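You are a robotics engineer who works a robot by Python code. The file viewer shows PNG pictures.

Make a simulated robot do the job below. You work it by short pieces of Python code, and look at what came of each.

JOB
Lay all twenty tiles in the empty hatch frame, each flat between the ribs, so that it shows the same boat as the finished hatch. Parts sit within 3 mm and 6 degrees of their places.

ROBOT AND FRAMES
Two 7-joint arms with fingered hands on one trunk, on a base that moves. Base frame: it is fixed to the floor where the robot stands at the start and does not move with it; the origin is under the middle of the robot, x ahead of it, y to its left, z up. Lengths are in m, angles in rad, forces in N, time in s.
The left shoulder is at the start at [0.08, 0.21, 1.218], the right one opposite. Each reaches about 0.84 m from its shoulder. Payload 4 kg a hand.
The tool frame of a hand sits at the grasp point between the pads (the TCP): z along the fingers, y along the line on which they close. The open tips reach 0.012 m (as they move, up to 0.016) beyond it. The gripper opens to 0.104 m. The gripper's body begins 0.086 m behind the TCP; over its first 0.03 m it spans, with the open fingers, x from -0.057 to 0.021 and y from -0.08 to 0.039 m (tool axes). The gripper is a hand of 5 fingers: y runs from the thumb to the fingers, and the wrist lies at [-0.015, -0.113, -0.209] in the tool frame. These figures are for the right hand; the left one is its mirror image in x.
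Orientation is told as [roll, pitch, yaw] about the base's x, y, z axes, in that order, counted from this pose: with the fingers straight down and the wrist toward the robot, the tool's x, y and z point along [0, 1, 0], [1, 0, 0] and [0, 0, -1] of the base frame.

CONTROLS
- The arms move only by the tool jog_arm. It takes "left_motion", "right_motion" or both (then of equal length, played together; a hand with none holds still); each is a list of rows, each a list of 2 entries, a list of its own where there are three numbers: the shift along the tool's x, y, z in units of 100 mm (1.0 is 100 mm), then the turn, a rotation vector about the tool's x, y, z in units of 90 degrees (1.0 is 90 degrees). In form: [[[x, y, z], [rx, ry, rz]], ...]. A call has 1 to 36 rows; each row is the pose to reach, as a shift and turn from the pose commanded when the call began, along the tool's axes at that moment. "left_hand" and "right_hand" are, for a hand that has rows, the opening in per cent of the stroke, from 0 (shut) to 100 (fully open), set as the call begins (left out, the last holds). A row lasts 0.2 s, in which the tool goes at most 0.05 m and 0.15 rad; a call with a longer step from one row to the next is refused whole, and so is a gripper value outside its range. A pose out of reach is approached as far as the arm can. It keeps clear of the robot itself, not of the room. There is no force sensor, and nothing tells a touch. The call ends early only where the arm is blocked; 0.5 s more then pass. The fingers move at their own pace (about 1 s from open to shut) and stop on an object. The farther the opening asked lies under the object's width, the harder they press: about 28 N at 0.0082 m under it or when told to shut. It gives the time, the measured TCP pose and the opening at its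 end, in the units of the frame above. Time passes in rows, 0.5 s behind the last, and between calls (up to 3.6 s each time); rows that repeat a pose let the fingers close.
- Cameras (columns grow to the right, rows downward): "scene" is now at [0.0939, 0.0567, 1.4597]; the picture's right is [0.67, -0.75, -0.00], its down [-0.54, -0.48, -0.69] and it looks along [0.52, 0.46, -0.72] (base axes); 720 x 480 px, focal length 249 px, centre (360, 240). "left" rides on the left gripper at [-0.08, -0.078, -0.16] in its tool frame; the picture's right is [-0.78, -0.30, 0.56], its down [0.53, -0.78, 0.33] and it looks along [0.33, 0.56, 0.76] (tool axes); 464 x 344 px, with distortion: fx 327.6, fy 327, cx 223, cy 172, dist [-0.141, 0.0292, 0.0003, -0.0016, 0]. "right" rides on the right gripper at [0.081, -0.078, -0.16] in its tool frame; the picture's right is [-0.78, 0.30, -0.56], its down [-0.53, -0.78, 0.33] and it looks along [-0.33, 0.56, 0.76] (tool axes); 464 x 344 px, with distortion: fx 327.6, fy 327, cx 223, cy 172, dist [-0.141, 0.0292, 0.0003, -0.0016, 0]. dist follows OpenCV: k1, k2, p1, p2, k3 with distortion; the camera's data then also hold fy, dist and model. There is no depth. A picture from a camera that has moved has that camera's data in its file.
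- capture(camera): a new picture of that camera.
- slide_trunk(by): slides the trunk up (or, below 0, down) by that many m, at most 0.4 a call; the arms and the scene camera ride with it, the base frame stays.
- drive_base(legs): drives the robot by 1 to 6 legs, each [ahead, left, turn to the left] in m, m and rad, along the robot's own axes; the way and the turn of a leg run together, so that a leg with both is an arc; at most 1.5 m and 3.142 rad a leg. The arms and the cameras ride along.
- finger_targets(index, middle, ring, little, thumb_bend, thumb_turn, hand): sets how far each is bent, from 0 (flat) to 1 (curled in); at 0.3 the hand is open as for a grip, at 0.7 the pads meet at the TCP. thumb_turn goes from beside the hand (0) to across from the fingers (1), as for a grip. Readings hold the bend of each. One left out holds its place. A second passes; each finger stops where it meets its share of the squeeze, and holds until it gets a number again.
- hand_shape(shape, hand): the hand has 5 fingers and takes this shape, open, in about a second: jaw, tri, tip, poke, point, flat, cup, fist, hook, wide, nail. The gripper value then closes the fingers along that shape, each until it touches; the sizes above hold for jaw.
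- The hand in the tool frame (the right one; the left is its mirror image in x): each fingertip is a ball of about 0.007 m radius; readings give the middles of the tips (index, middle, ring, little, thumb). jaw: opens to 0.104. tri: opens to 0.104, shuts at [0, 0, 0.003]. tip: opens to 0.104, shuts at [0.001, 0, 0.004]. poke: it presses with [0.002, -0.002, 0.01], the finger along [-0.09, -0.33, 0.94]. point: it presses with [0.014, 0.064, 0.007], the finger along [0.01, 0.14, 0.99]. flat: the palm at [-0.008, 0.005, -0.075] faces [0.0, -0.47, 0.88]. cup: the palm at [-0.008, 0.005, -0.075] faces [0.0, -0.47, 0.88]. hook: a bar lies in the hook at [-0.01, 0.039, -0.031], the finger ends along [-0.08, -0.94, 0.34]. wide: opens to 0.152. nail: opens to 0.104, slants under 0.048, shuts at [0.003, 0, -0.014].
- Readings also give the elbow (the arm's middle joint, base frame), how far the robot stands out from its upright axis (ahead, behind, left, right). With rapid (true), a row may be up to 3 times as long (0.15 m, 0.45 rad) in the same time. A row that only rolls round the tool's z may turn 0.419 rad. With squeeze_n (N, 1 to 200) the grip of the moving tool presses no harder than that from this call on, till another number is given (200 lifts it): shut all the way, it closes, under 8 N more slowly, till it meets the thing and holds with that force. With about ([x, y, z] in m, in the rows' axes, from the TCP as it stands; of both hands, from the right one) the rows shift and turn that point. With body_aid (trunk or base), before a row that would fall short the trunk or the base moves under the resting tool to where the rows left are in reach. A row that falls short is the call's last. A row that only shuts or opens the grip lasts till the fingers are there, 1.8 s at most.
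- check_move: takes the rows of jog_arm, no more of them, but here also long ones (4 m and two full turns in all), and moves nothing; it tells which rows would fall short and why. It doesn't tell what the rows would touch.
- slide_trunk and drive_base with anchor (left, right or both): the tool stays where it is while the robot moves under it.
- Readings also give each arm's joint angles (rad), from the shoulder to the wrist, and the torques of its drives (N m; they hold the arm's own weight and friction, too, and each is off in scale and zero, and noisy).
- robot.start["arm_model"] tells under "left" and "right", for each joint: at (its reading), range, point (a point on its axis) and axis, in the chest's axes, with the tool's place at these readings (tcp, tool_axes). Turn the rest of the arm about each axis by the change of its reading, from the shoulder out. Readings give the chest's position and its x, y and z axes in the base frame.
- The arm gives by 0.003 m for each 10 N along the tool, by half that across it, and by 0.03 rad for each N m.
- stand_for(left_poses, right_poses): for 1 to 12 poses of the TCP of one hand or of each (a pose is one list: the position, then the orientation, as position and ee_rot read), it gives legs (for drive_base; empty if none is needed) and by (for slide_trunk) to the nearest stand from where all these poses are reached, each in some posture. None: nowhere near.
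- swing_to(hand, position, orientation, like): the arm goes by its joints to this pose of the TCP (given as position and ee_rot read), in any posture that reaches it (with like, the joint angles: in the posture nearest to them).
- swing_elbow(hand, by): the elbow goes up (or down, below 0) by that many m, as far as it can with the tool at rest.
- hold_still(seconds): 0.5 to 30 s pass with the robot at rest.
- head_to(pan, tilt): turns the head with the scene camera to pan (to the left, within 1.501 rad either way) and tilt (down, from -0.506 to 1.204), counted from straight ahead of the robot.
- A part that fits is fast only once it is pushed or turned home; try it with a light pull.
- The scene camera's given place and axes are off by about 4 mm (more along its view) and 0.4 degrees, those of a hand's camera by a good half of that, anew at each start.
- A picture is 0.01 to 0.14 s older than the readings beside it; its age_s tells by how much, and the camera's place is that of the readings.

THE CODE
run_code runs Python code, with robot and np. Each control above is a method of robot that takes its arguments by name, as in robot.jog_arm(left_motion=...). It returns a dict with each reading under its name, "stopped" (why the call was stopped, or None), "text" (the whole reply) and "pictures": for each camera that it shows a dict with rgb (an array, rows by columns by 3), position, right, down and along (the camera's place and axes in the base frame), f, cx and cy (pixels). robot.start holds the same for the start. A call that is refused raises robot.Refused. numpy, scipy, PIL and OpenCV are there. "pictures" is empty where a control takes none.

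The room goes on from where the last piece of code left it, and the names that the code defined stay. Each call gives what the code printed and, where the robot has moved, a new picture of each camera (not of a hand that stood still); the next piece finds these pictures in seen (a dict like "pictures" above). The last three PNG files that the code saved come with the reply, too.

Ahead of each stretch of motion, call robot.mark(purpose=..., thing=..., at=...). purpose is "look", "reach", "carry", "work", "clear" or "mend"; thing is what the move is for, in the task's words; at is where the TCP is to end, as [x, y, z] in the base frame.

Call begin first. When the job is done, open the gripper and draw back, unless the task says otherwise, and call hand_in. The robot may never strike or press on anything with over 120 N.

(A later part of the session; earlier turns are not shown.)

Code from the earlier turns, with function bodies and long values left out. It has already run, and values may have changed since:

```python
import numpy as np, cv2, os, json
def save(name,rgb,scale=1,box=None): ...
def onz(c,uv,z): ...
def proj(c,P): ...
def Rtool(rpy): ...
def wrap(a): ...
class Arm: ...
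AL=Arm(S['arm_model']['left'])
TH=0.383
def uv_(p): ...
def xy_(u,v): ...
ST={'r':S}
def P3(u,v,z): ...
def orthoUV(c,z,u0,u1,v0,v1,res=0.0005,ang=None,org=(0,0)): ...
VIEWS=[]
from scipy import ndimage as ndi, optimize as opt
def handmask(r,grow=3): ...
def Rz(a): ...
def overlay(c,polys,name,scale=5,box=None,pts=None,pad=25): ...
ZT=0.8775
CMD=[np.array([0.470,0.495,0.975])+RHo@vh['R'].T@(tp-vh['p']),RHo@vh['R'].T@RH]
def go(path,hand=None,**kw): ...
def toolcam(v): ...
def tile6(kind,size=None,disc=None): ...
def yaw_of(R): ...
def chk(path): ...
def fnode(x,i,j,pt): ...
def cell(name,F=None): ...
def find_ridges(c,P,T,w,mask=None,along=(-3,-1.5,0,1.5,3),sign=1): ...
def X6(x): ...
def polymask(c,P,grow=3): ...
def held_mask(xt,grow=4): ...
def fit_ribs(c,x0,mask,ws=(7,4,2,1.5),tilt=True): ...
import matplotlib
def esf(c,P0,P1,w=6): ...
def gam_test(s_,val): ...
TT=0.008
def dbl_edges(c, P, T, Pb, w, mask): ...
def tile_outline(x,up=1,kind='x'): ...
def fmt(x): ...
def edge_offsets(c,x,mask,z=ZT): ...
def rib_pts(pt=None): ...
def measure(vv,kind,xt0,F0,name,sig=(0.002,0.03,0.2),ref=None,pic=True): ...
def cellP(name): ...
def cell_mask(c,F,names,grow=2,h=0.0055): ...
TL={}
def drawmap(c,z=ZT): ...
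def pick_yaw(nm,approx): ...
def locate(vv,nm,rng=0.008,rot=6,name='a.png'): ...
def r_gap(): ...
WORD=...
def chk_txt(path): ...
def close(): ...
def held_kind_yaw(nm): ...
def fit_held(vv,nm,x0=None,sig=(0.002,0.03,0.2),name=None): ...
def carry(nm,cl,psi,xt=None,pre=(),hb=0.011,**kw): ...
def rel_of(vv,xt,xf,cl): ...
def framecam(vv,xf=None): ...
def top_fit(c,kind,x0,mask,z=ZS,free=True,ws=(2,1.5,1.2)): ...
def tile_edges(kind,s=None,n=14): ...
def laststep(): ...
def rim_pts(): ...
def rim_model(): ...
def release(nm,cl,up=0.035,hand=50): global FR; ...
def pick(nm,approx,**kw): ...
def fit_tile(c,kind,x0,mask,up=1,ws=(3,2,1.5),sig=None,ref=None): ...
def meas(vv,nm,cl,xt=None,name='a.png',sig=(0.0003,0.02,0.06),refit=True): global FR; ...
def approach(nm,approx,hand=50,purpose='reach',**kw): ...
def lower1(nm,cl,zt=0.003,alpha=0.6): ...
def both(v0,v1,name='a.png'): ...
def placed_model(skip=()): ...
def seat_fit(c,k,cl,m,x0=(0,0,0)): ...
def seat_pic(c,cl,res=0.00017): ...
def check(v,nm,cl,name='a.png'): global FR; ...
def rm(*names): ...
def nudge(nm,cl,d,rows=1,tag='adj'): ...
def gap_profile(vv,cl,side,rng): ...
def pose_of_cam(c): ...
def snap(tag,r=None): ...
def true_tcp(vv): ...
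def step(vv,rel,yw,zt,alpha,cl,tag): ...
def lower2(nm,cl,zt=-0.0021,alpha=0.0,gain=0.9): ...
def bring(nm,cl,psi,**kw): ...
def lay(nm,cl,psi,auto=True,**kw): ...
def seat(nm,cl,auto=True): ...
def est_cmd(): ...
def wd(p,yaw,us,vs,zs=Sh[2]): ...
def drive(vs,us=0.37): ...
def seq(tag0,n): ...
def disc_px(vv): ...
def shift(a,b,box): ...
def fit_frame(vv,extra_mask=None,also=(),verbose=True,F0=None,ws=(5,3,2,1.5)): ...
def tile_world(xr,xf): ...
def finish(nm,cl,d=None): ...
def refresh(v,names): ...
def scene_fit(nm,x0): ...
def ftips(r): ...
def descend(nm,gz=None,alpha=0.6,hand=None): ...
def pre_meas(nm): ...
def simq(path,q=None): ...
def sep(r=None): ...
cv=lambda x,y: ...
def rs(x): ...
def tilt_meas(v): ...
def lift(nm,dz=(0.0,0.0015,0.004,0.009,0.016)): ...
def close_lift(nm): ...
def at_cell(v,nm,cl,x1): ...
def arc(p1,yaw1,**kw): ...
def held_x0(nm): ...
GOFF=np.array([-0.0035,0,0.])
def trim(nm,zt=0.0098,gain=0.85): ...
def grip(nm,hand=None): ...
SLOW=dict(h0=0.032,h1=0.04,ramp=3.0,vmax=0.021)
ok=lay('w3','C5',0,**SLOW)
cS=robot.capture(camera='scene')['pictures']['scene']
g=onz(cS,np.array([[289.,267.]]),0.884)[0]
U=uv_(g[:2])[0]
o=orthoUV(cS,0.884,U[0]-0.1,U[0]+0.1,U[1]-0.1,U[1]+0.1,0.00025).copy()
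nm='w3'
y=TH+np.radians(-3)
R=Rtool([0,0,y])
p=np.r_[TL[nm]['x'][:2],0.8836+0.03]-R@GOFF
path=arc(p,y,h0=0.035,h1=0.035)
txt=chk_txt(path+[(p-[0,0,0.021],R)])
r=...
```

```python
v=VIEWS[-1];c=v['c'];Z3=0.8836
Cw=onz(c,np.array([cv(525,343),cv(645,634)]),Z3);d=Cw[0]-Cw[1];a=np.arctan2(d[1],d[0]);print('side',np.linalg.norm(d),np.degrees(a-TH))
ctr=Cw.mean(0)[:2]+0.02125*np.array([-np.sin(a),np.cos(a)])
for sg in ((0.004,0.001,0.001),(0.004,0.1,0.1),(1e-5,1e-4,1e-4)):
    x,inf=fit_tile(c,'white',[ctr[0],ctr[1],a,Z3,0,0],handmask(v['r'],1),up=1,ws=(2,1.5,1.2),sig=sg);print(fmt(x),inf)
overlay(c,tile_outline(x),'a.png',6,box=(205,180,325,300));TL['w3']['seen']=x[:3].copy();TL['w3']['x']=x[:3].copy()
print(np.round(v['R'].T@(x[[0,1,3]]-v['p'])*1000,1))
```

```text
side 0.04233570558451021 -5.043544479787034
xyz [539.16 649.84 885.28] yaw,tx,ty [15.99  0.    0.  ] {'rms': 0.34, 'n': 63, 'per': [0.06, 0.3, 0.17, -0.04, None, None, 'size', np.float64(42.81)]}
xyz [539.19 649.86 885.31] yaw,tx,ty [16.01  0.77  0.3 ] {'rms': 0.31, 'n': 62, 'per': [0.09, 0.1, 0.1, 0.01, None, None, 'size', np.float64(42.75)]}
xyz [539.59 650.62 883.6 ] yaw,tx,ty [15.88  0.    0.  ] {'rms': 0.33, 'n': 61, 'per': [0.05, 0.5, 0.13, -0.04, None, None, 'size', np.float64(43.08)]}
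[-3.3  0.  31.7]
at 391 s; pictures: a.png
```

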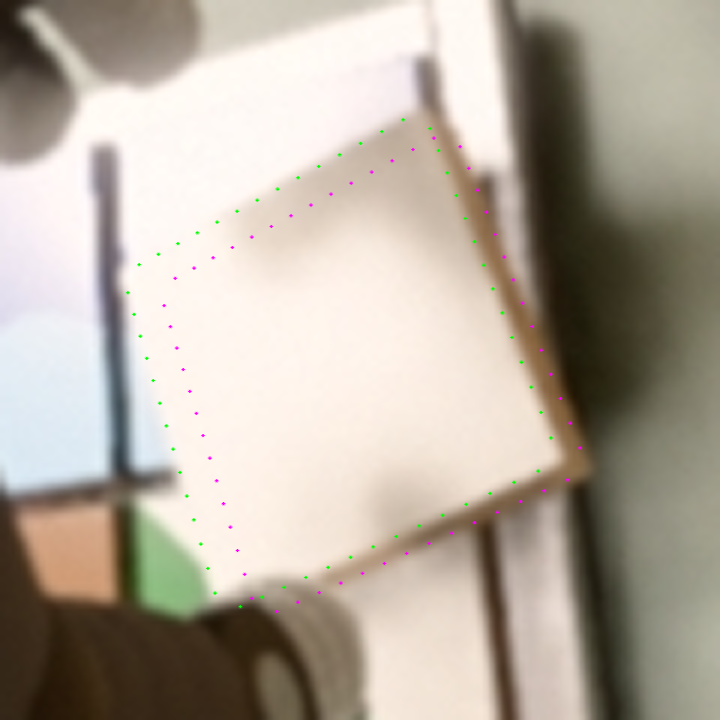

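```python
ZG=0.0094
def descend(nm,alpha=0.6,hand=None):
    t=TL[nm];gz=t.get('zt',ZT)+ZG-0.0004
    vv=VIEWS[-1];p,R=vv['p'],vv['R'];x=t['seen'];y0=yaw_of(R);dy=float(wrap(4*(x[2]-y0)))/4;pm=0.5*(p+vv['p_read'])
    Rg=Rz(dy)@CMD[1];d=np.r_[x[:2],gz]-(Rz(dy)@R@GOFF)*[1,1,0]-np.r_[p[:2],pm[2]];tg=CMD[0]+d+alpha*(pm-CMD[0])
    hz=CMD[0][2]-tg[2];fr=(0.62,0.2,0) if hand is None else (1,0.85,0.55,0.2,0)
    r=go([(tg+[0,0,hz*f],Rg) for f in fr],hand=hand);ST['yaw']+=dy
    return pre_meas(nm)
def pre_meas(nm):
    t=TL[nm];x=t['seen'];r=ST['r'];v=snap('pre_'+nm)
    x,inf=fit_tile(v['c'],t['kind'],[x[0],x[1],x[2],t.get('zt',ZT),0,0],handmask(r,1),up=1,ws=(3,1.5,1.2),sig=(1e-5,1e-4,1e-4))
    loc=v['R'].T@(x[[0,1,3]]-v['p']);zc=loc[2];loc[2]+=0.5*(v['p_read'][2]-v['p'][2]);print('tile in tool',np.round(loc*1000,1),'(cam z',round(zc*1000,1),') dyaw',round(np.degrees(float(wrap(4*(x[2]-yaw_of(v['R']))))/4),1),inf['rms'])
    t['k']=int(round(float(wrap(x[2]-yaw_of(v['R'])))/(np.pi/2)))%4;t['loc']=loc;t['inf2']=inf
    return loc
okloc=lambda loc: abs(loc[0]-GOFF[0])<0.003 and abs(loc[1])<0.003 and 0.0087<loc[2]<0.0103
def trim(nm,gain=0.8):
    loc=TL[nm]['loc'];d=CMD[1]@np.array([0.5*(loc[0]-GOFF[0]),0.8*(loc[1]+0.0005),gain*(loc[2]-ZG)])
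    go([(CMD[0]+d,CMD[1].copy())]);loc=pre_meas(nm)
    if not okloc(loc): print('not centred');return False
    return close_lift(nm)
def grip(nm,hand=None):
    loc=descend(nm,hand=hand)
    if TL[nm]['inf2']['rms']>0.6 or abs(loc[0]-GOFF[0])>0.004 or abs(loc[1])>0.004: print('look first');return False
    return close_lift(nm) if okloc(loc) else trim(nm)
def lift(nm,dz=(0.0015,0.004,0.009,0.016)):
    p0,R_=CMD[0].copy(),CMD[1].copy();g0=r_gap()
    robot.mark(purpose='carry',thing=WORD[TL[nm]['kind']],at=(p0+[0,0,0.016]).tolist())
    r=go([(p0+[0,0,d],R_) for d in dz]);print('gap',g0,'->',r_gap(),ftips(r),r['left_bend'])
    v=snap('lift_'+nm);ST['xt'],it=fit_held(v,nm,sig=(0.0003,0.02,0.06),name='a.png');return True
def close_lift(nm):
    p0,R_=CMD[0].copy(),CMD[1].copy()
    r=go([(p0,R_)],hand=25.5,squeeze_n=6);g0=r_gap();print(ftips(r),r['left_bend'],'z',r['left_position'][2],sep())
    if not(0.0405<sep()<0.0445 and 0.026<g0<0.0295): print('odd gap');return False
    return lift(nm)
ok=grip('w3');print(ok)
```

```text
t 392.1 err mm [ 1.8 -0.8  0.4] mrad [ 2.  5. -3.] gap 0.0515 q [ 0.79  0.13  0.42  1.9   0.26 -1.45 -0.5 ]
tile in tool [-2.8  0.2  9.7] (cam z 10.3 ) dyaw 0.3 0.29
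t 393.2 err mm [0.1 0.2 2.4] mrad [ 2.  3. -1.] gap 0.0295 q [ 0.79  0.13  0.42  1.9   0.26 -1.45 -0.5 ]
[[-7.6, 19.7, 4.3], [8.2, 23.2, 4.3], [-0.6, -21.9, 3.0]] [0.6, 0.58, 0.98, 1.0, 0.59, 1.0] z 0.8948 0.04335
odd gap
False
at 393 s; pictures: scene, left
```

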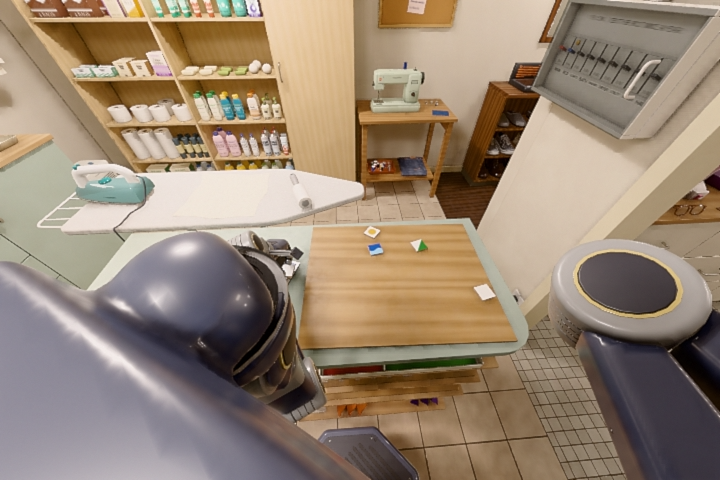

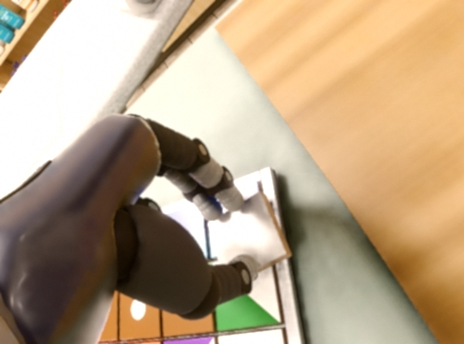

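```python
ok=lift('w3');print(ok,sep())
```

```text
t 394.5 err mm [ 1.2 -1.   1.7] mrad [ 2.  5. -1.] gap 0.0291 q [ 0.8   0.16  0.42  1.93  0.25 -1.51 -0.49]
gap 0.0295 -> 0.0291 [[-7.6, 19.7, 4.3], [8.2, 23.2, 4.3], [0.0, -20.9, 1.7]] [0.6, 0.58, 1.0, 1.0, 0.59, 1.0]
held xyz [-2.98 -1.19 11.29] yaw,tx,ty [2.63 0.83 0.84] 0.44 43 [-0.37, 0.09, 0.08, 0.22, None, None, 'size', np.float64(42.79)]
True 0.04235
at 394 s; pictures: scene, left, a.png
```

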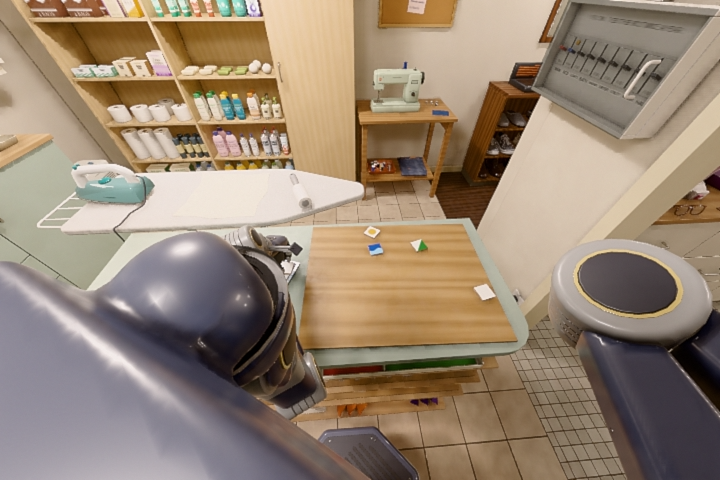

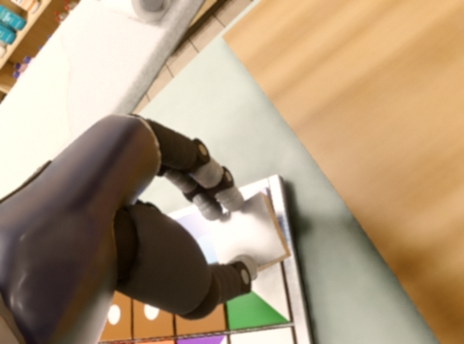

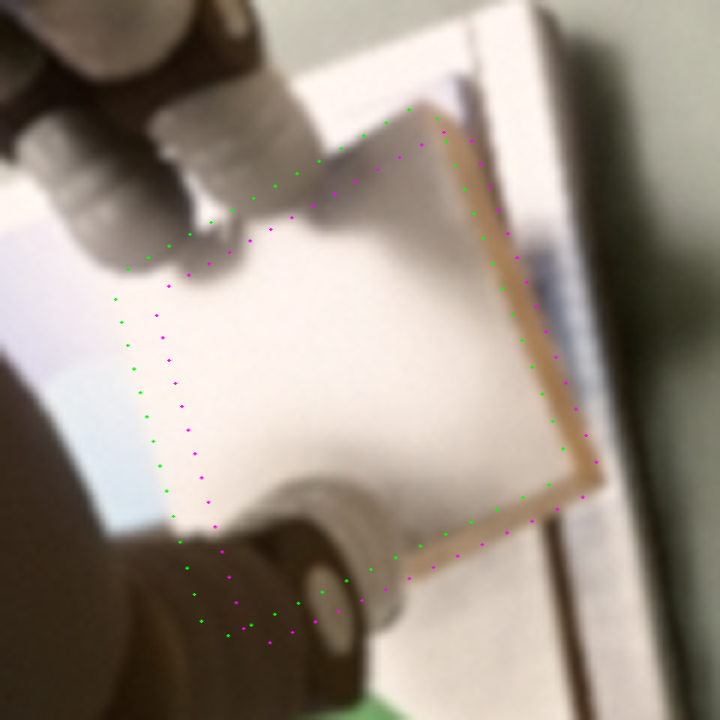

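```python
ok=lay('w3','C5',0,h0=0.018,h1=0.03,ramp=4.0,vmax=0.03);print(ok)
```

```text
t 397.9 err mm [0.2 0.5 1.7] mrad [ 4.  3. -0.] gap 0.0291 q [ 1.68  0.71  0.63  1.25  0.25 -1.75 -1.39]
held xyz [-2.98 -1.82 11.27] yaw,tx,ty [0.57 0.47 1.33] 0.29 45 [-0.07, -0.09, 0.04, 0.19, None, None, 'size', np.float64(42.91)]
frame xyz [ 299.44 1001.92  871.07] yaw,tx,ty [17.85  0.03 -0.25] 0.26 [4, 44, 76]
bottom centre rel. C5 [-1.51 -0.34 13.35] yaw 2.33 normal lean deg [ 0.9 -1.7]
look first
False
at 398 s; pictures: scene, left, b.png
```

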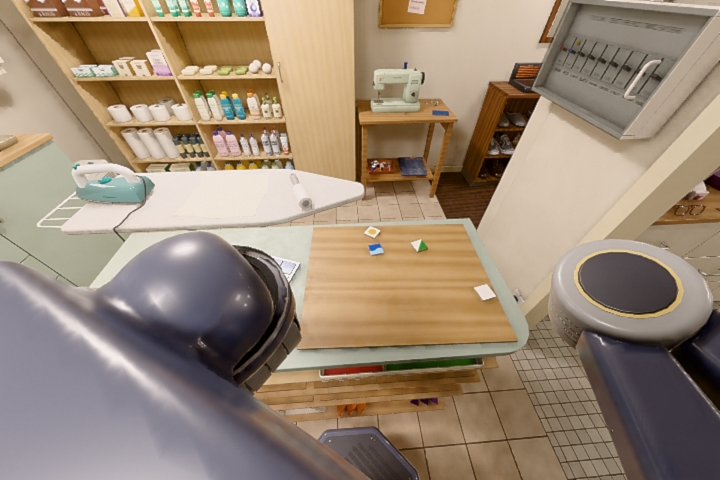

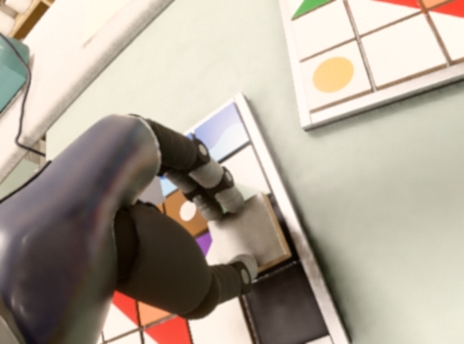

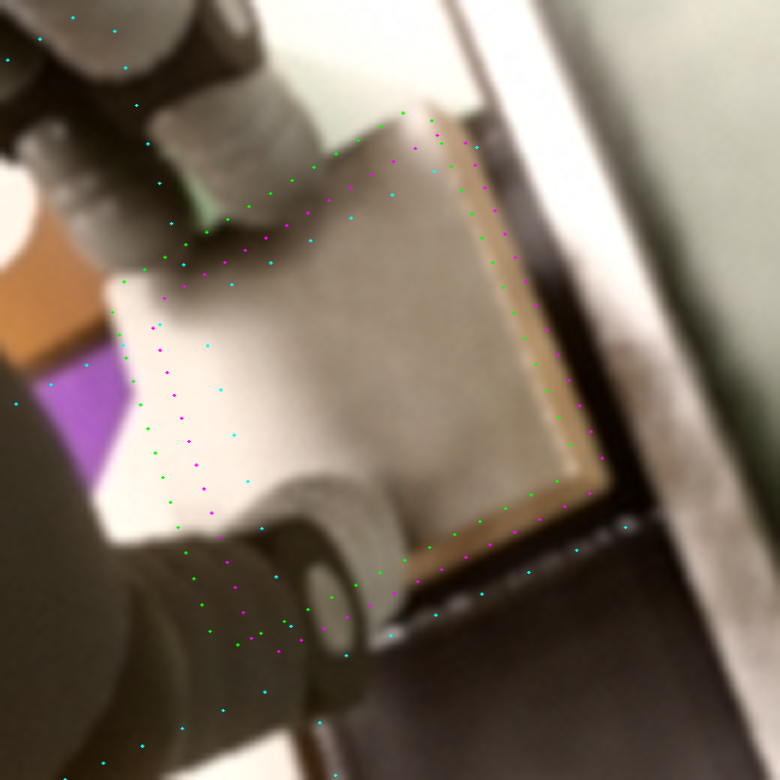

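```python
ok=seat('w3','C5');print(ok)
```

```text
t 398.8 err mm [-0.3  0.3  3.1] mrad [2. 3. 6.] gap 0.0291 q [ 1.7   0.71  0.62  1.21  0.25 -1.74 -1.43]
frame xyz [ 298.91 1003.02  870.85] yaw,tx,ty [17.89  0.04 -0.26] 0.25 [0, 37, 70]
bottom centre rel. C5 [-0.33  0.41  4.05] yaw 0.3 normal lean deg [ 0.9 -1.7]
step cmd [ 1.5 -0.1 -8.8] done [ 1.3  0.7 -9.3] err before [-0.  -0.7  2.6]
t 399.6 err mm [-2.   0.2  0.8] mrad [2. 3. 6.] gap 0.0288 q [ 1.7   0.7   0.63  1.2   0.26 -1.72 -1.43]
frame xyz [ 298.98 1002.47  870.37] yaw,tx,ty [17.98  0.06 -0.22] 0.26 [0, 35, 64]
bottom centre rel. C5 [ 0.05 -0.08 -2.69] yaw 0.36 normal lean deg [ 0.9 -1.5]
step cmd [ 0.3 -0.4 -6.1] done [ 0.4 -0.4 -6.7] err before [-0.2  0.1  2.1]
t 401.6 err mm [-1.2  0.5  1.8] mrad [-2.  5. -2.] gap 0.0515 q [ 1.7   0.75  0.61  1.24  0.24 -1.81 -1.39]
frame xyz [ 301.13 1002.43  871.05] yaw,tx,ty [ 1.796e+01  1.000e-02 -3.000e-01] 0.23 [0, 38, 107]
C5 lies at [ 0.23 -0.02] mm 0.41 deg; rms 0.16 [0.16, 0.08, 0.14, 0.03, None, None]
True
at 402 s; pictures: scene, left, b.png, a.png
```

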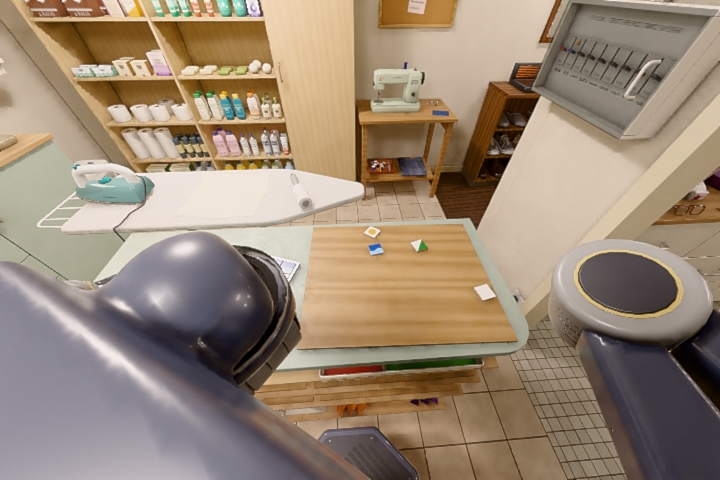

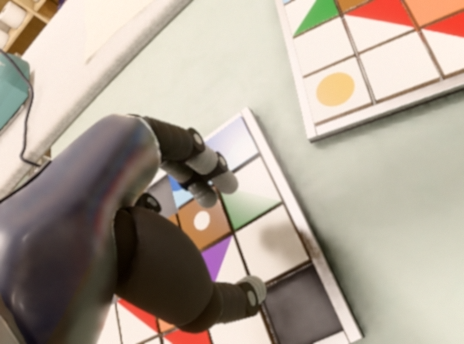

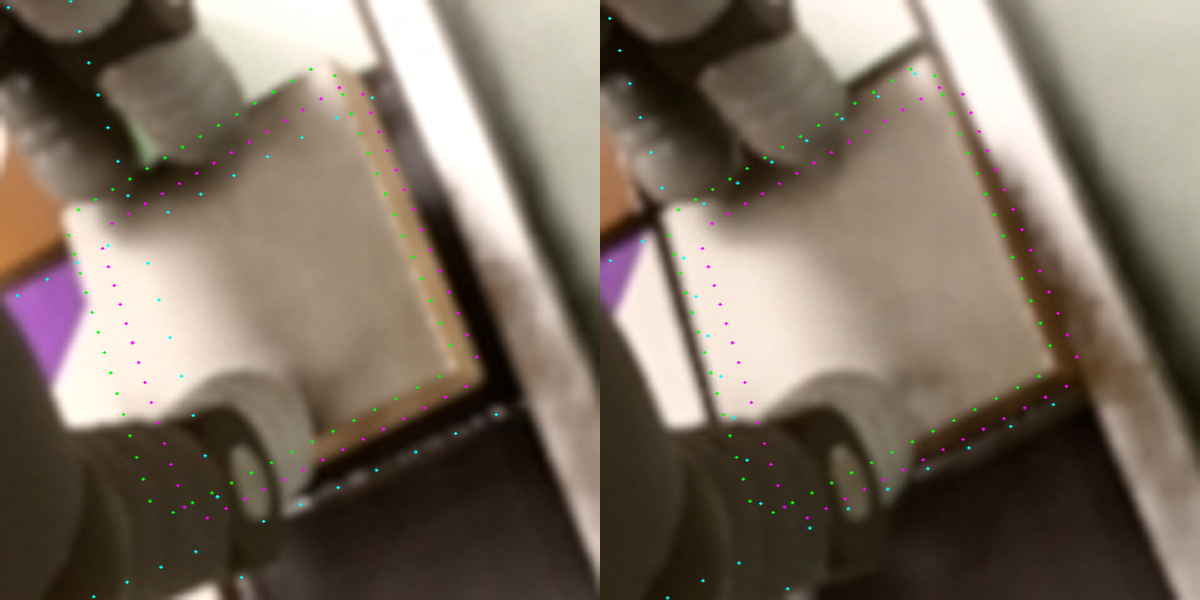

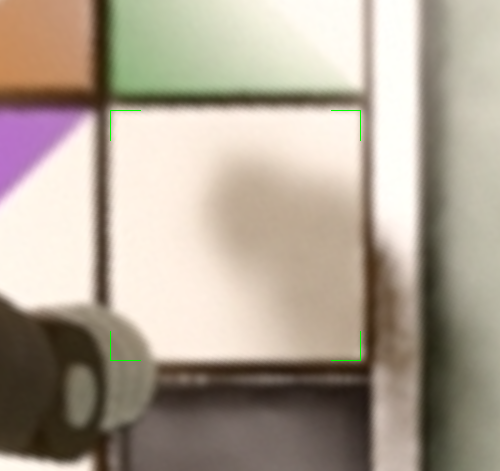

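```python
def close_lift(nm):
    p0,R_=CMD[0].copy(),CMD[1].copy()
    r=go([(p0,R_)],hand=24.5,squeeze_n=6);g0=r_gap();print(ftips(r),r['left_bend'],'z',r['left_position'][2],sep())
    if not(0.0405<sep()<0.0448 and 0.026<g0<0.0299): print('odd gap');return False
    return lift(nm)
t=TL['w13']
for ap in (14,-76):
    y=pick_yaw('w13',ap);R=Rtool([0,0,y]);p=np.r_[t['x'][:2],0.907]-R@GOFF;path=arc(p,y,h0=0.035,h1=0.06)
    print(ap,len(path),chk_txt(path+[(p-[0,0,0.023],R)]),simq(path)[-1].round(2))
print(AL.lim)
```

```text
14 23 every row is in reach [-0.37  1.   -0.4   0.68 -0.31 -1.66  1.59]
-76 23 every row is in reach [-0.04  0.73 -0.29  1.12  0.35 -1.2  -0.23]
[[-1.8675   1.8675 ]
 [-1.15192  2.16421]
 [-2.56563  2.56563]
 [ 0.03491  2.56563]
 [-2.86234  2.86234]
 [-2.00713  2.00713]
 [-3.00197  3.00197]]
at 402 s; pictures: scene
```

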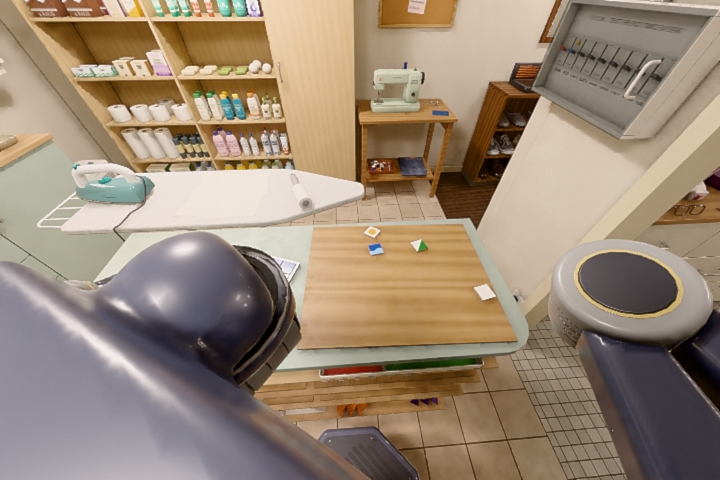

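```python
ok=pick('w13',-76);print(ok,TL['w13'].get('k'),ST['r']['left_elbow'])
```

```text
t 406.8 err mm [-1.9 -4.5  3. ] mrad [-2.  2.  3.] gap 0.0516 q [ 0.04  0.74 -0.46  1.15  0.41 -1.19 -0.15]
w13 at [0.6535 0.0707] shift mm [ 0.6 -0.8] deg -0.0 rms 0.1 65 [-0.05, -0.03, 0.02, 0.03, None, None, 'size', np.float64(43.02)]
t 408.4 err mm [-0.6 -1.6  0.7] mrad [-4.  4. -1.] gap 0.0516 q [ 0.04  0.71 -0.46  1.12  0.42 -1.13 -0.19]
tile in tool [-3.3 -0.1  9.3] (cam z 10.0 ) dyaw 0.2 0.13
t 409.5 err mm [0.4 0.  2.7] mrad [-5.  2. -1.] gap 0.0297 q [ 0.04  0.71 -0.46  1.12  0.42 -1.13 -0.19]
[[-7.9, 20.6, 2.9], [8.0, 22.5, 3.8], [-0.3, -20.9, 2.6]] [0.6, 0.58, 0.98, 0.99, 0.59, 1.0] z 0.888 0.04245
t 410.8 err mm [ 0.4 -1.1  0.9] mrad [-4.  4. -1.] gap 0.0291 q [ 0.04  0.73 -0.45  1.15  0.42 -1.17 -0.18]
gap 0.0297 -> 0.0291 [[-7.9, 20.6, 2.9], [8.0, 21.6, 4.2], [-0.3, -20.9, 2.6]] [0.6, 0.58, 1.0, 1.0, 0.59, 1.0]
held xyz [-4.04 -2.11 11.23] yaw,tx,ty [-0.34 -0.    0.56] 0.15 51 [0.04, -0.06, -0.19, 0.01, None, None, 'size', np.float64(43.12)]
True 1 [0.4027, 0.387, 1.0235]
at 411 s; pictures: scene, left, a.png
```

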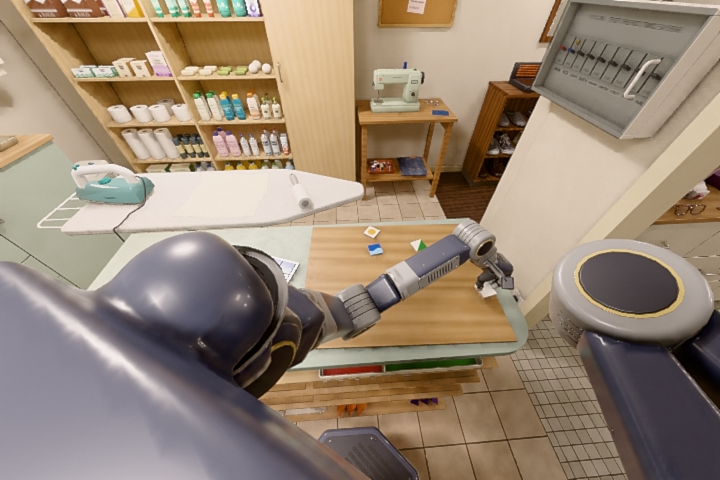

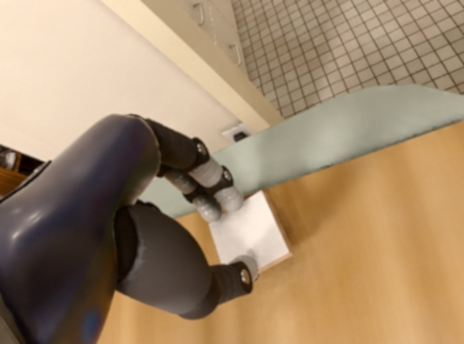

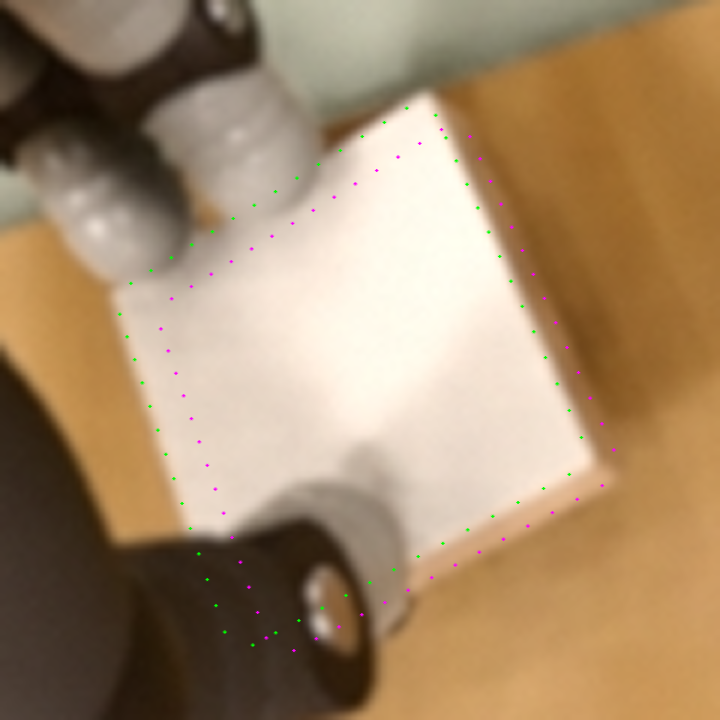

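```python
def at_cell(v,nm,cl,x1):
    g1=[q for q in VIEWS if q['tag']=='lift_'+nm][-1]['r']['left_finger_gap']
    if sep()<0.039 or r_gap()<g1-0.002: print('tile lost?');return None
    x2,it=fit_held(v,nm,x1,sig=(0.0003,0.02,0.06));d=x2-x1
    ST['agree']=np.abs(d[:2]).max()<0.0007 and abs(d[2])<0.027
    ST['xt']=0.4*x1+0.6*x2 if ST['agree'] else x2;ST['it']=it
    _,ST['rel'],ST['yw']=meas(v,nm,cl,ST['xt'],name='b.png',refit=False);return v
ok=lay('w13','D5',0,bend=P3(0.74,0.28,0.915),h0=0.026,h1=0.04,ramp=5.0,vmax=0.037);print(ok)
```

```text
t 417.8 err mm [-0.3 -1.  -0.8] mrad [-1. -0.  4.] gap 0.029 q [ 1.74  0.72  0.72  1.25  0.21 -1.85 -1.54]
held xyz [-4.91 -1.87 11.32] yaw,tx,ty [3.29 1.05 2.2 ] 0.54 38 [0.24, -1.54, 0.34, -0.26, None, None, 'size', np.float64(42.81)]
frame xyz [ 299.46 1003.24  871.15] yaw,tx,ty [18.02  0.02 -0.2 ] 0.3 [0, 44, 76]
bottom centre rel. D5 [ 1.15 -2.3  10.76] yaw -3.35 normal lean deg [ 1.2 -2.2]
look first
False
at 418 s; pictures: scene, left, b.png
```

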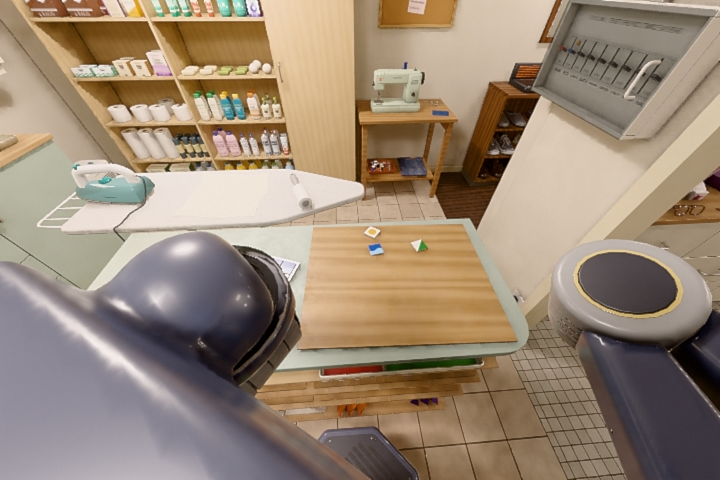

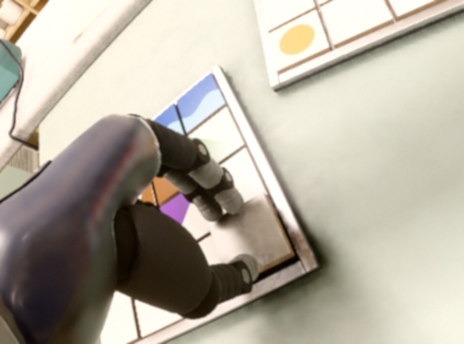

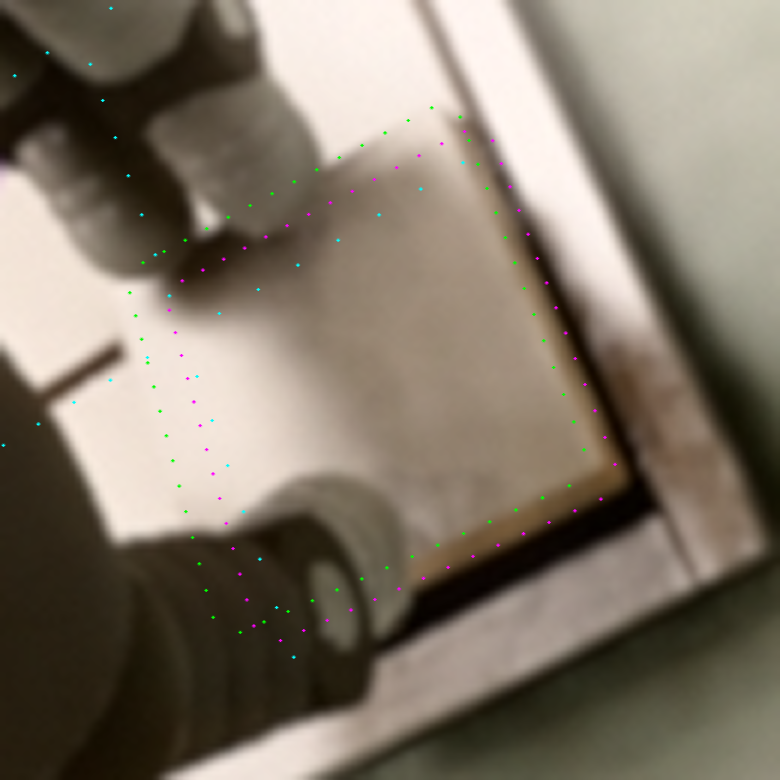

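```python
v=VIEWS[-1];vl=VIEWS[-2];x1,_=fit_held(vl,'w13',sig=(0.0003,0.02,0.06))
def fit_sides(v,x0,sig=(0.0001,0.004,0.004)):
    c=toolcam(v);m=handmask(v['r'],0).astype(np.uint8)
    cv2.fillPoly(m,[np.array([(190,175),(258,175),(256,200),(225,225),(230,270),(190,270)])],1)
    x,it=fit_tile(c,'white',x0,m>0,up=-1,ws=(2.5,1.5,1.2),sig=sig,ref=x0);xx=x.copy();xx[2]=wrap(4*x[2])/4;print(fmt(xx),it);return x
xa=fit_sides(vl,x1);xb=fit_sides(v,x1)
ims=[]
for q,x in ((vl,xa),(v,xb)):
    c=toolcam(q);c=dict(c);g=c['rgb'].astype(float);c['rgb']=np.clip((g-60)*1.3,0,255).astype(np.uint8)
    ims.append(overlay(c,tile_outline(x,-1),None,7,box=(195,180,305,285)))
save('a.png',np.hstack(ims))
```

```text
held xyz [-4.04 -2.11 11.23] yaw,tx,ty [-0.34 -0.    0.56] 0.15 51 [0.04, -0.06, -0.19, 0.01, None, None, 'size', np.float64(43.12)]
xyz [-4.13 -2.16 11.22] yaw,tx,ty [-0.16  0.    0.55] {'rms': 0.14, 'n': 41, 'per': [0.03, None, -0.46, 0.01, None, None, 'size', np.float64(42.95)]}
xyz [-4.86 -1.75 11.23] yaw,tx,ty [4.14 0.01 0.57] {'rms': 0.61, 'n': 32, 'per': [0.28, None, None, -0.02, None, None, 'size', np.float64(42.96)]}
at 418 s; pictures: a.png
```

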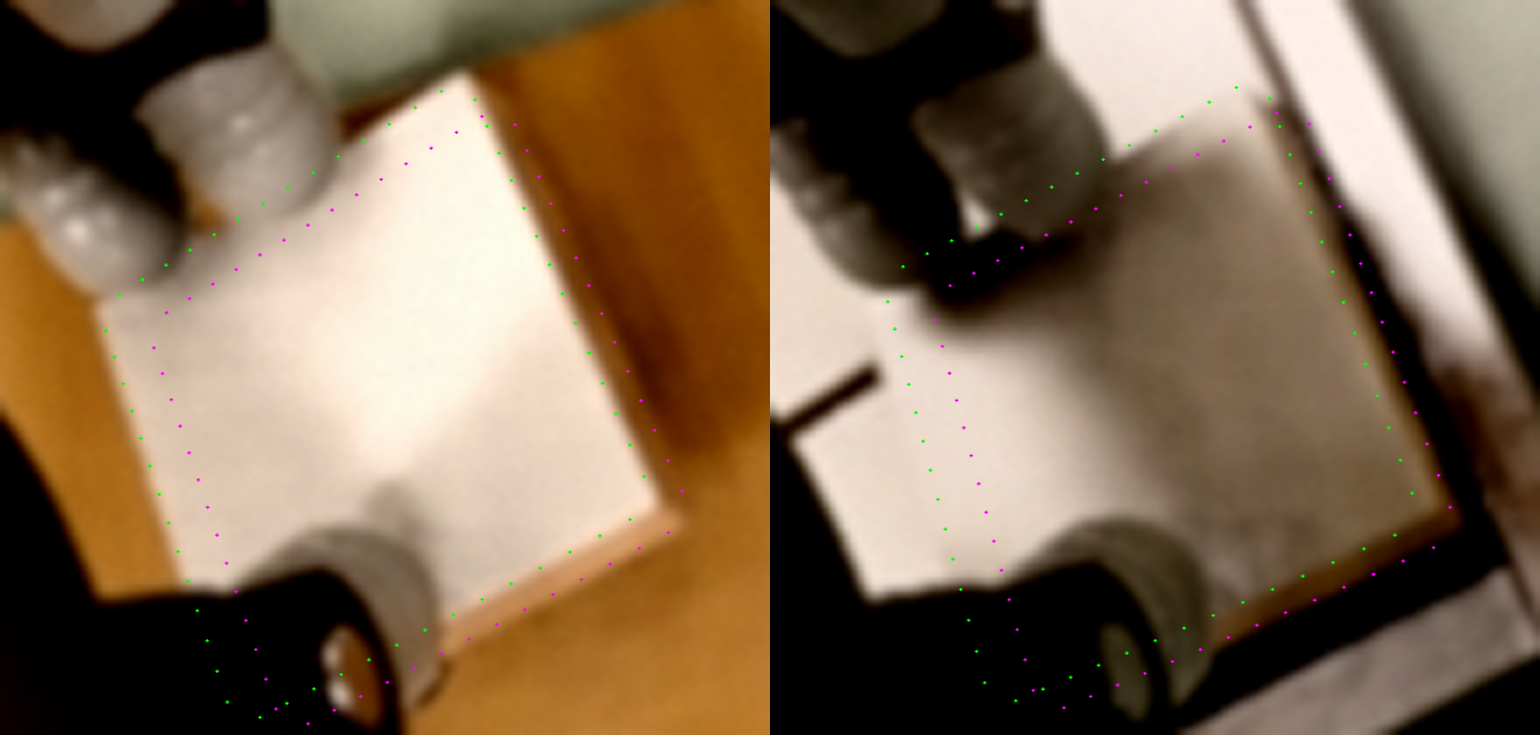

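```python
def side_prof(v,x,side,fr):
    c=toolcam(v);R,t=X6(x);Rq=R@Rz(-np.round(x[2]/(np.pi/2))*np.pi/2);h=0.0213
    out=[]
    offs=np.arange(-0.005,0.0051,0.00025)
    for f in fr:
        S=[]
        for s in np.linspace(-0.002,0.002,7):
            P=np.c_[-h-offs,0*offs+f*h+s,0*offs+TT/2] if side=='r' else np.c_[0*offs+f*h+s,-h-offs,0*offs+TT/2]
            px=proj(c,P@Rq.T+t);S.append(np.stack([ndi.map_coordinates(c['rgb'][...,k].astype(float),[px[:,1],px[:,0]],order=1) for k in range(3)],1))
        S=np.mean(S,0);out.append(S)
    return offs,out
import matplotlib
matplotlib.use('Agg')
import matplotlib.pyplot as plt
fig,ax=plt.subplots(2,5,figsize=(18,7))
for j,(side,f) in enumerate((('r',0.5),('r',0.0),('r',-0.7),('n',-0.8),('n',-0.3))):
    for i,q in enumerate((vl,v)):
        offs,o=side_prof(q,x1,side,[f]);S=o[0];ax[i,j].plot(offs*1000,S[:,0],'r',offs*1000,S[:,2],'b',offs*1000,3*(S[:,0]-S[:,2]),'k');ax[i,j].set_title(f'{q["tag"]} {side} {f}');ax[i,j].grid()
fig.savefig('a.png',dpi=80)
```

```text
Traceback (most recent call last):
  File "code158", line 12, in <module>
    import matplotlib
ModuleNotFoundError: No module named 'matplotlib'
at 418 s; pictures: none, as the robot has not moved
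```

```python
ims=[]
for q in (vl,v):
    c=dict(toolcam(q));g=cv2.GaussianBlur(c['rgb'].astype(float),(0,0),0.5)
    ch=np.clip((g[...,0]-g[...,2])/(g[...,0]+g[...,2]+25)*900,0,255);c['rgb']=np.repeat(ch[...,None],3,2).astype(np.uint8)
    ims.append(overlay(c,tile_outline(x1,-1),None,7,box=(195,180,305,285)))
c=dict(toolcam(v));c['rgb']=(255*(c['rgb']/255.)**0.8).astype(np.uint8);ims.append(overlay(c,tile_outline(x1,-1),None,7,box=(195,180,305,285)))
save('a.png',np.hstack(ims[1:]))
for side,f in (('r',0.5),('r',0.0),('r',-0.7),('n',-0.8),('n',-0.3)):
    for q in (vl,v):
        offs,o=side_prof(q,x1,side,[f]);S=o[0];print(side,f,q['tag'],'R',S[::2,0].round().astype(int).tolist());print('      R-B',(S[::2,0]-S[::2,2]).round().astype(int).tolist())
```

```text
r 0.5 lift_w13 R [255, 255, 254, 255, 255, 255, 254, 244, 214, 182, 163, 158, 156, 149, 143, 141, 144, 149, 154, 157, 158]
      R-B [16, 16, 16, 16, 16, 17, 24, 37, 50, 62, 74, 83, 88, 92, 96, 98, 101, 102, 104, 105, 105]
r 0.5 hov_D5 R [167, 170, 172, 176, 180, 185, 188, 189, 184, 175, 164, 153, 136, 114, 100, 111, 149, 197, 233, 251, 254]
      R-B [36, 35, 35, 35, 35, 35, 35, 36, 38, 40, 41, 41, 38, 33, 27, 22, 18, 17, 16, 16, 15]
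r 0.0 lift_w13 R [255, 255, 255, 255, 255, 255, 250, 232, 201, 169, 152, 146, 142, 136, 130, 129, 131, 133, 137, 138, 139]
      R-B [26, 26, 26, 26, 27, 29, 35, 44, 55, 66, 77, 83, 87, 90, 92, 94, 95, 96, 98, 98, 100]
r 0.0 hov_D5 R [161, 161, 162, 163, 164, 167, 168, 168, 165, 158, 146, 129, 105, 74, 45, 42, 68, 105, 142, 173, 198]
      R-B [36, 36, 36, 36, 37, 37, 38, 39, 42, 46, 48, 48, 43, 36, 28, 23, 22, 22, 23, 22, 22]
r -0.7 lift_w13 R [243, 244, 245, 245, 247, 248, 244, 229, 201, 172, 159, 155, 151, 143, 136, 133, 133, 135, 137, 139, 141]
      R-B [33, 33, 33, 34, 34, 35, 39, 47, 58, 71, 82, 88, 92, 93, 95, 96, 97, 98, 99, 100, 101]
r -0.7 hov_D5 R [147, 148, 148, 149, 150, 151, 154, 157, 157, 151, 139, 122, 96, 62, 33, 28, 45, 63, 75, 81, 86]
      R-B [40, 40, 39, 39, 39, 39, 40, 42, 45, 49, 52, 51, 45, 36, 27, 25, 29, 34, 38, 41, 42]
n -0.8 lift_w13 R [245, 245, 246, 247, 248, 250, 251, 248, 237, 227, 223, 221, 211, 192, 177, 171, 173, 175, 176, 176, 176]
      R-B [34, 34, 34, 34, 35, 37, 42, 50, 62, 72, 80, 85, 88, 91, 95, 97, 99, 100, 101, 101, 102]
n -0.8 hov_D5 R [147, 146, 146, 145, 145, 145, 145, 143, 135, 121, 108, 99, 92, 79, 55, 30, 13, 8, 7, 8, 15]
      R-B [40, 40, 40, 41, 41, 41, 42, 43, 45, 48, 51, 52, 50, 44, 34, 23, 13, 8, 7, 7, 9]
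n -0.3 lift_w13 R [228, 227, 226, 226, 226, 228, 231, 228, 219, 211, 210, 209, 202, 188, 177, 173, 175, 178, 180, 181, 183]
      R-B [32, 32, 32, 32, 33, 35, 41, 51, 63, 74, 82, 86, 90, 93, 96, 99, 100, 100, 100, 100, 100]
n -0.3 hov_D5 R [142, 142, 141, 140, 139, 139, 138, 133, 123, 114, 110, 106, 95, 72, 44, 22, 14, 12, 11, 12, 30]
      R-B [33, 33, 33, 34, 34, 34, 37, 41, 46, 51, 55, 54, 49, 41, 30, 20, 13, 10, 9, 9, 10]
at 418 s; pictures: a.png
```

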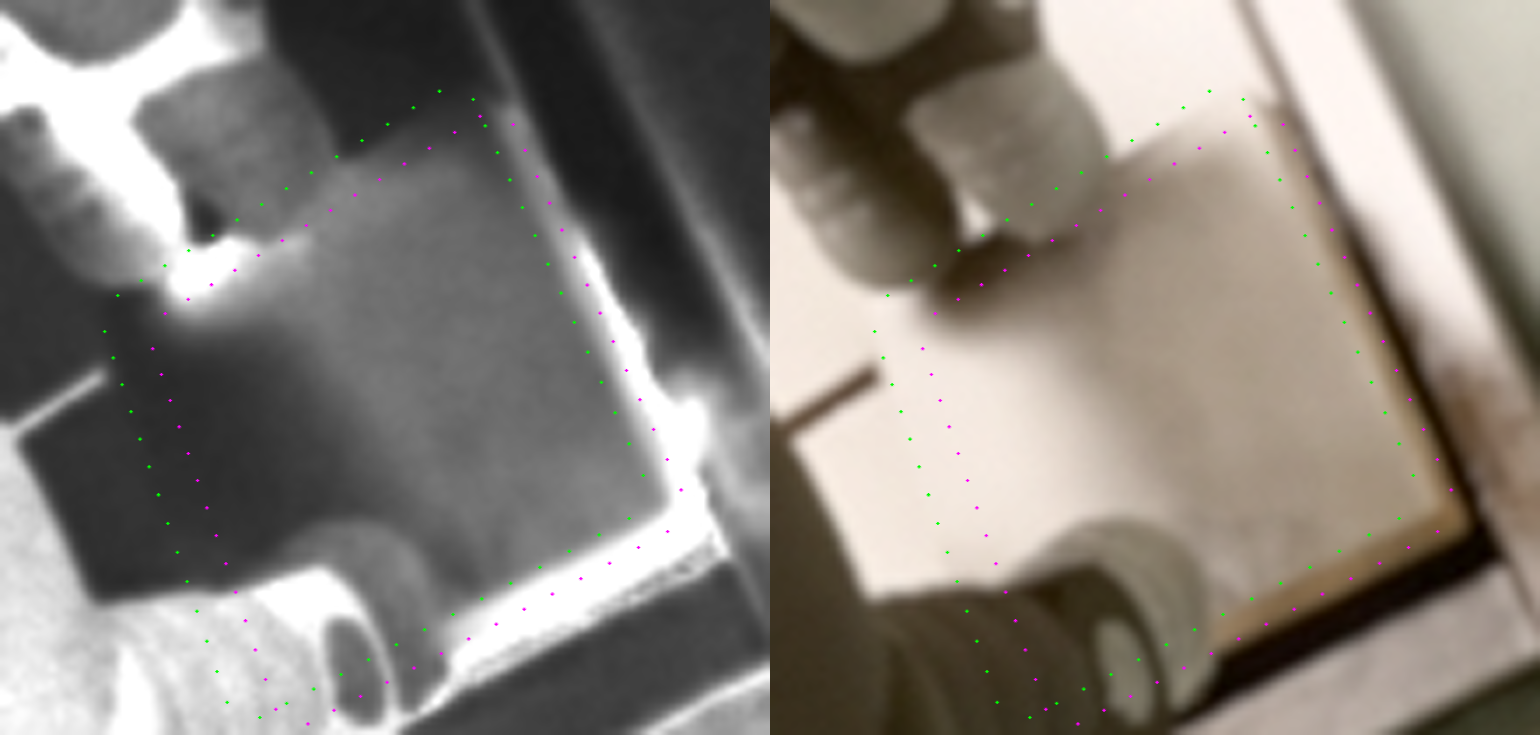

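```python
ST['xt']=x1.copy();ST['xt'][1]-=0.0002
_,ST['rel'],ST['yw']=meas(v,'w13','D5',ST['xt'],name=None,refit=False)
ok=seat('w13','D5');print(ok)
```

```text
frame xyz [ 299.46 1003.24  871.15] yaw,tx,ty [18.02  0.02 -0.2 ] 0.3 [0, 44, 76]
bottom centre rel. D5 [ 0.85 -1.66 10.85] yaw 0.25 normal lean deg [ 0.1 -0.5]
t 418.8 err mm [ 0.1  0.5 -0.3] mrad [-3. -1.  1.] gap 0.029 q [ 1.74  0.71  0.72  1.23  0.21 -1.83 -1.55]
frame xyz [ 297.75 1001.7   870.89] yaw,tx,ty [17.99  0.03 -0.19] 0.26 [0, 40, 75]
bottom centre rel. D5 [ 1.04 -0.25  3.16] yaw 0.31 normal lean deg [ 0.2 -0.6]
step cmd [-1.3  1.1 -8.1] done [ 0.2  1.4 -7.7] err before [-0.8 -1.  -0.4]
t 419.8 err mm [-1.  -0.3  0. ] mrad [-2. -1.  4.] gap 0.029 q [ 1.7   0.73  0.8   1.23  0.15 -1.83 -1.59]
frame xyz [ 299.28 1001.78  871.08] yaw,tx,ty [17.86  0.   -0.18] 0.29 [0, 40, 80]
bottom centre rel. D5 [-0.7  -1.07 -1.01] yaw 0.38 normal lean deg [ 0.2 -0.5]
step cmd [-0.9  0.2 -5.3] done [-1.7 -0.8 -4.2] err before [ 0.7 -0.7 -0. ]
t 422.1 err mm [-1.7 -0.6  0.8] mrad [-2. -1.  1.] gap 0.0513 q [ 1.71  0.78  0.78  1.28  0.14 -1.91 -1.55]
frame xyz [ 298.79 1002.23  870.68] yaw,tx,ty [17.95  0.08 -0.18] 0.26 [0, 37, 105]
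D5 lies at [ 0.36 -0.43] mm 0.34 deg; rms 0.17 [0.09, -0.02, 0.08, -0.12, None, None]
True
at 422 s; pictures: scene, left, b.png, a.png
```

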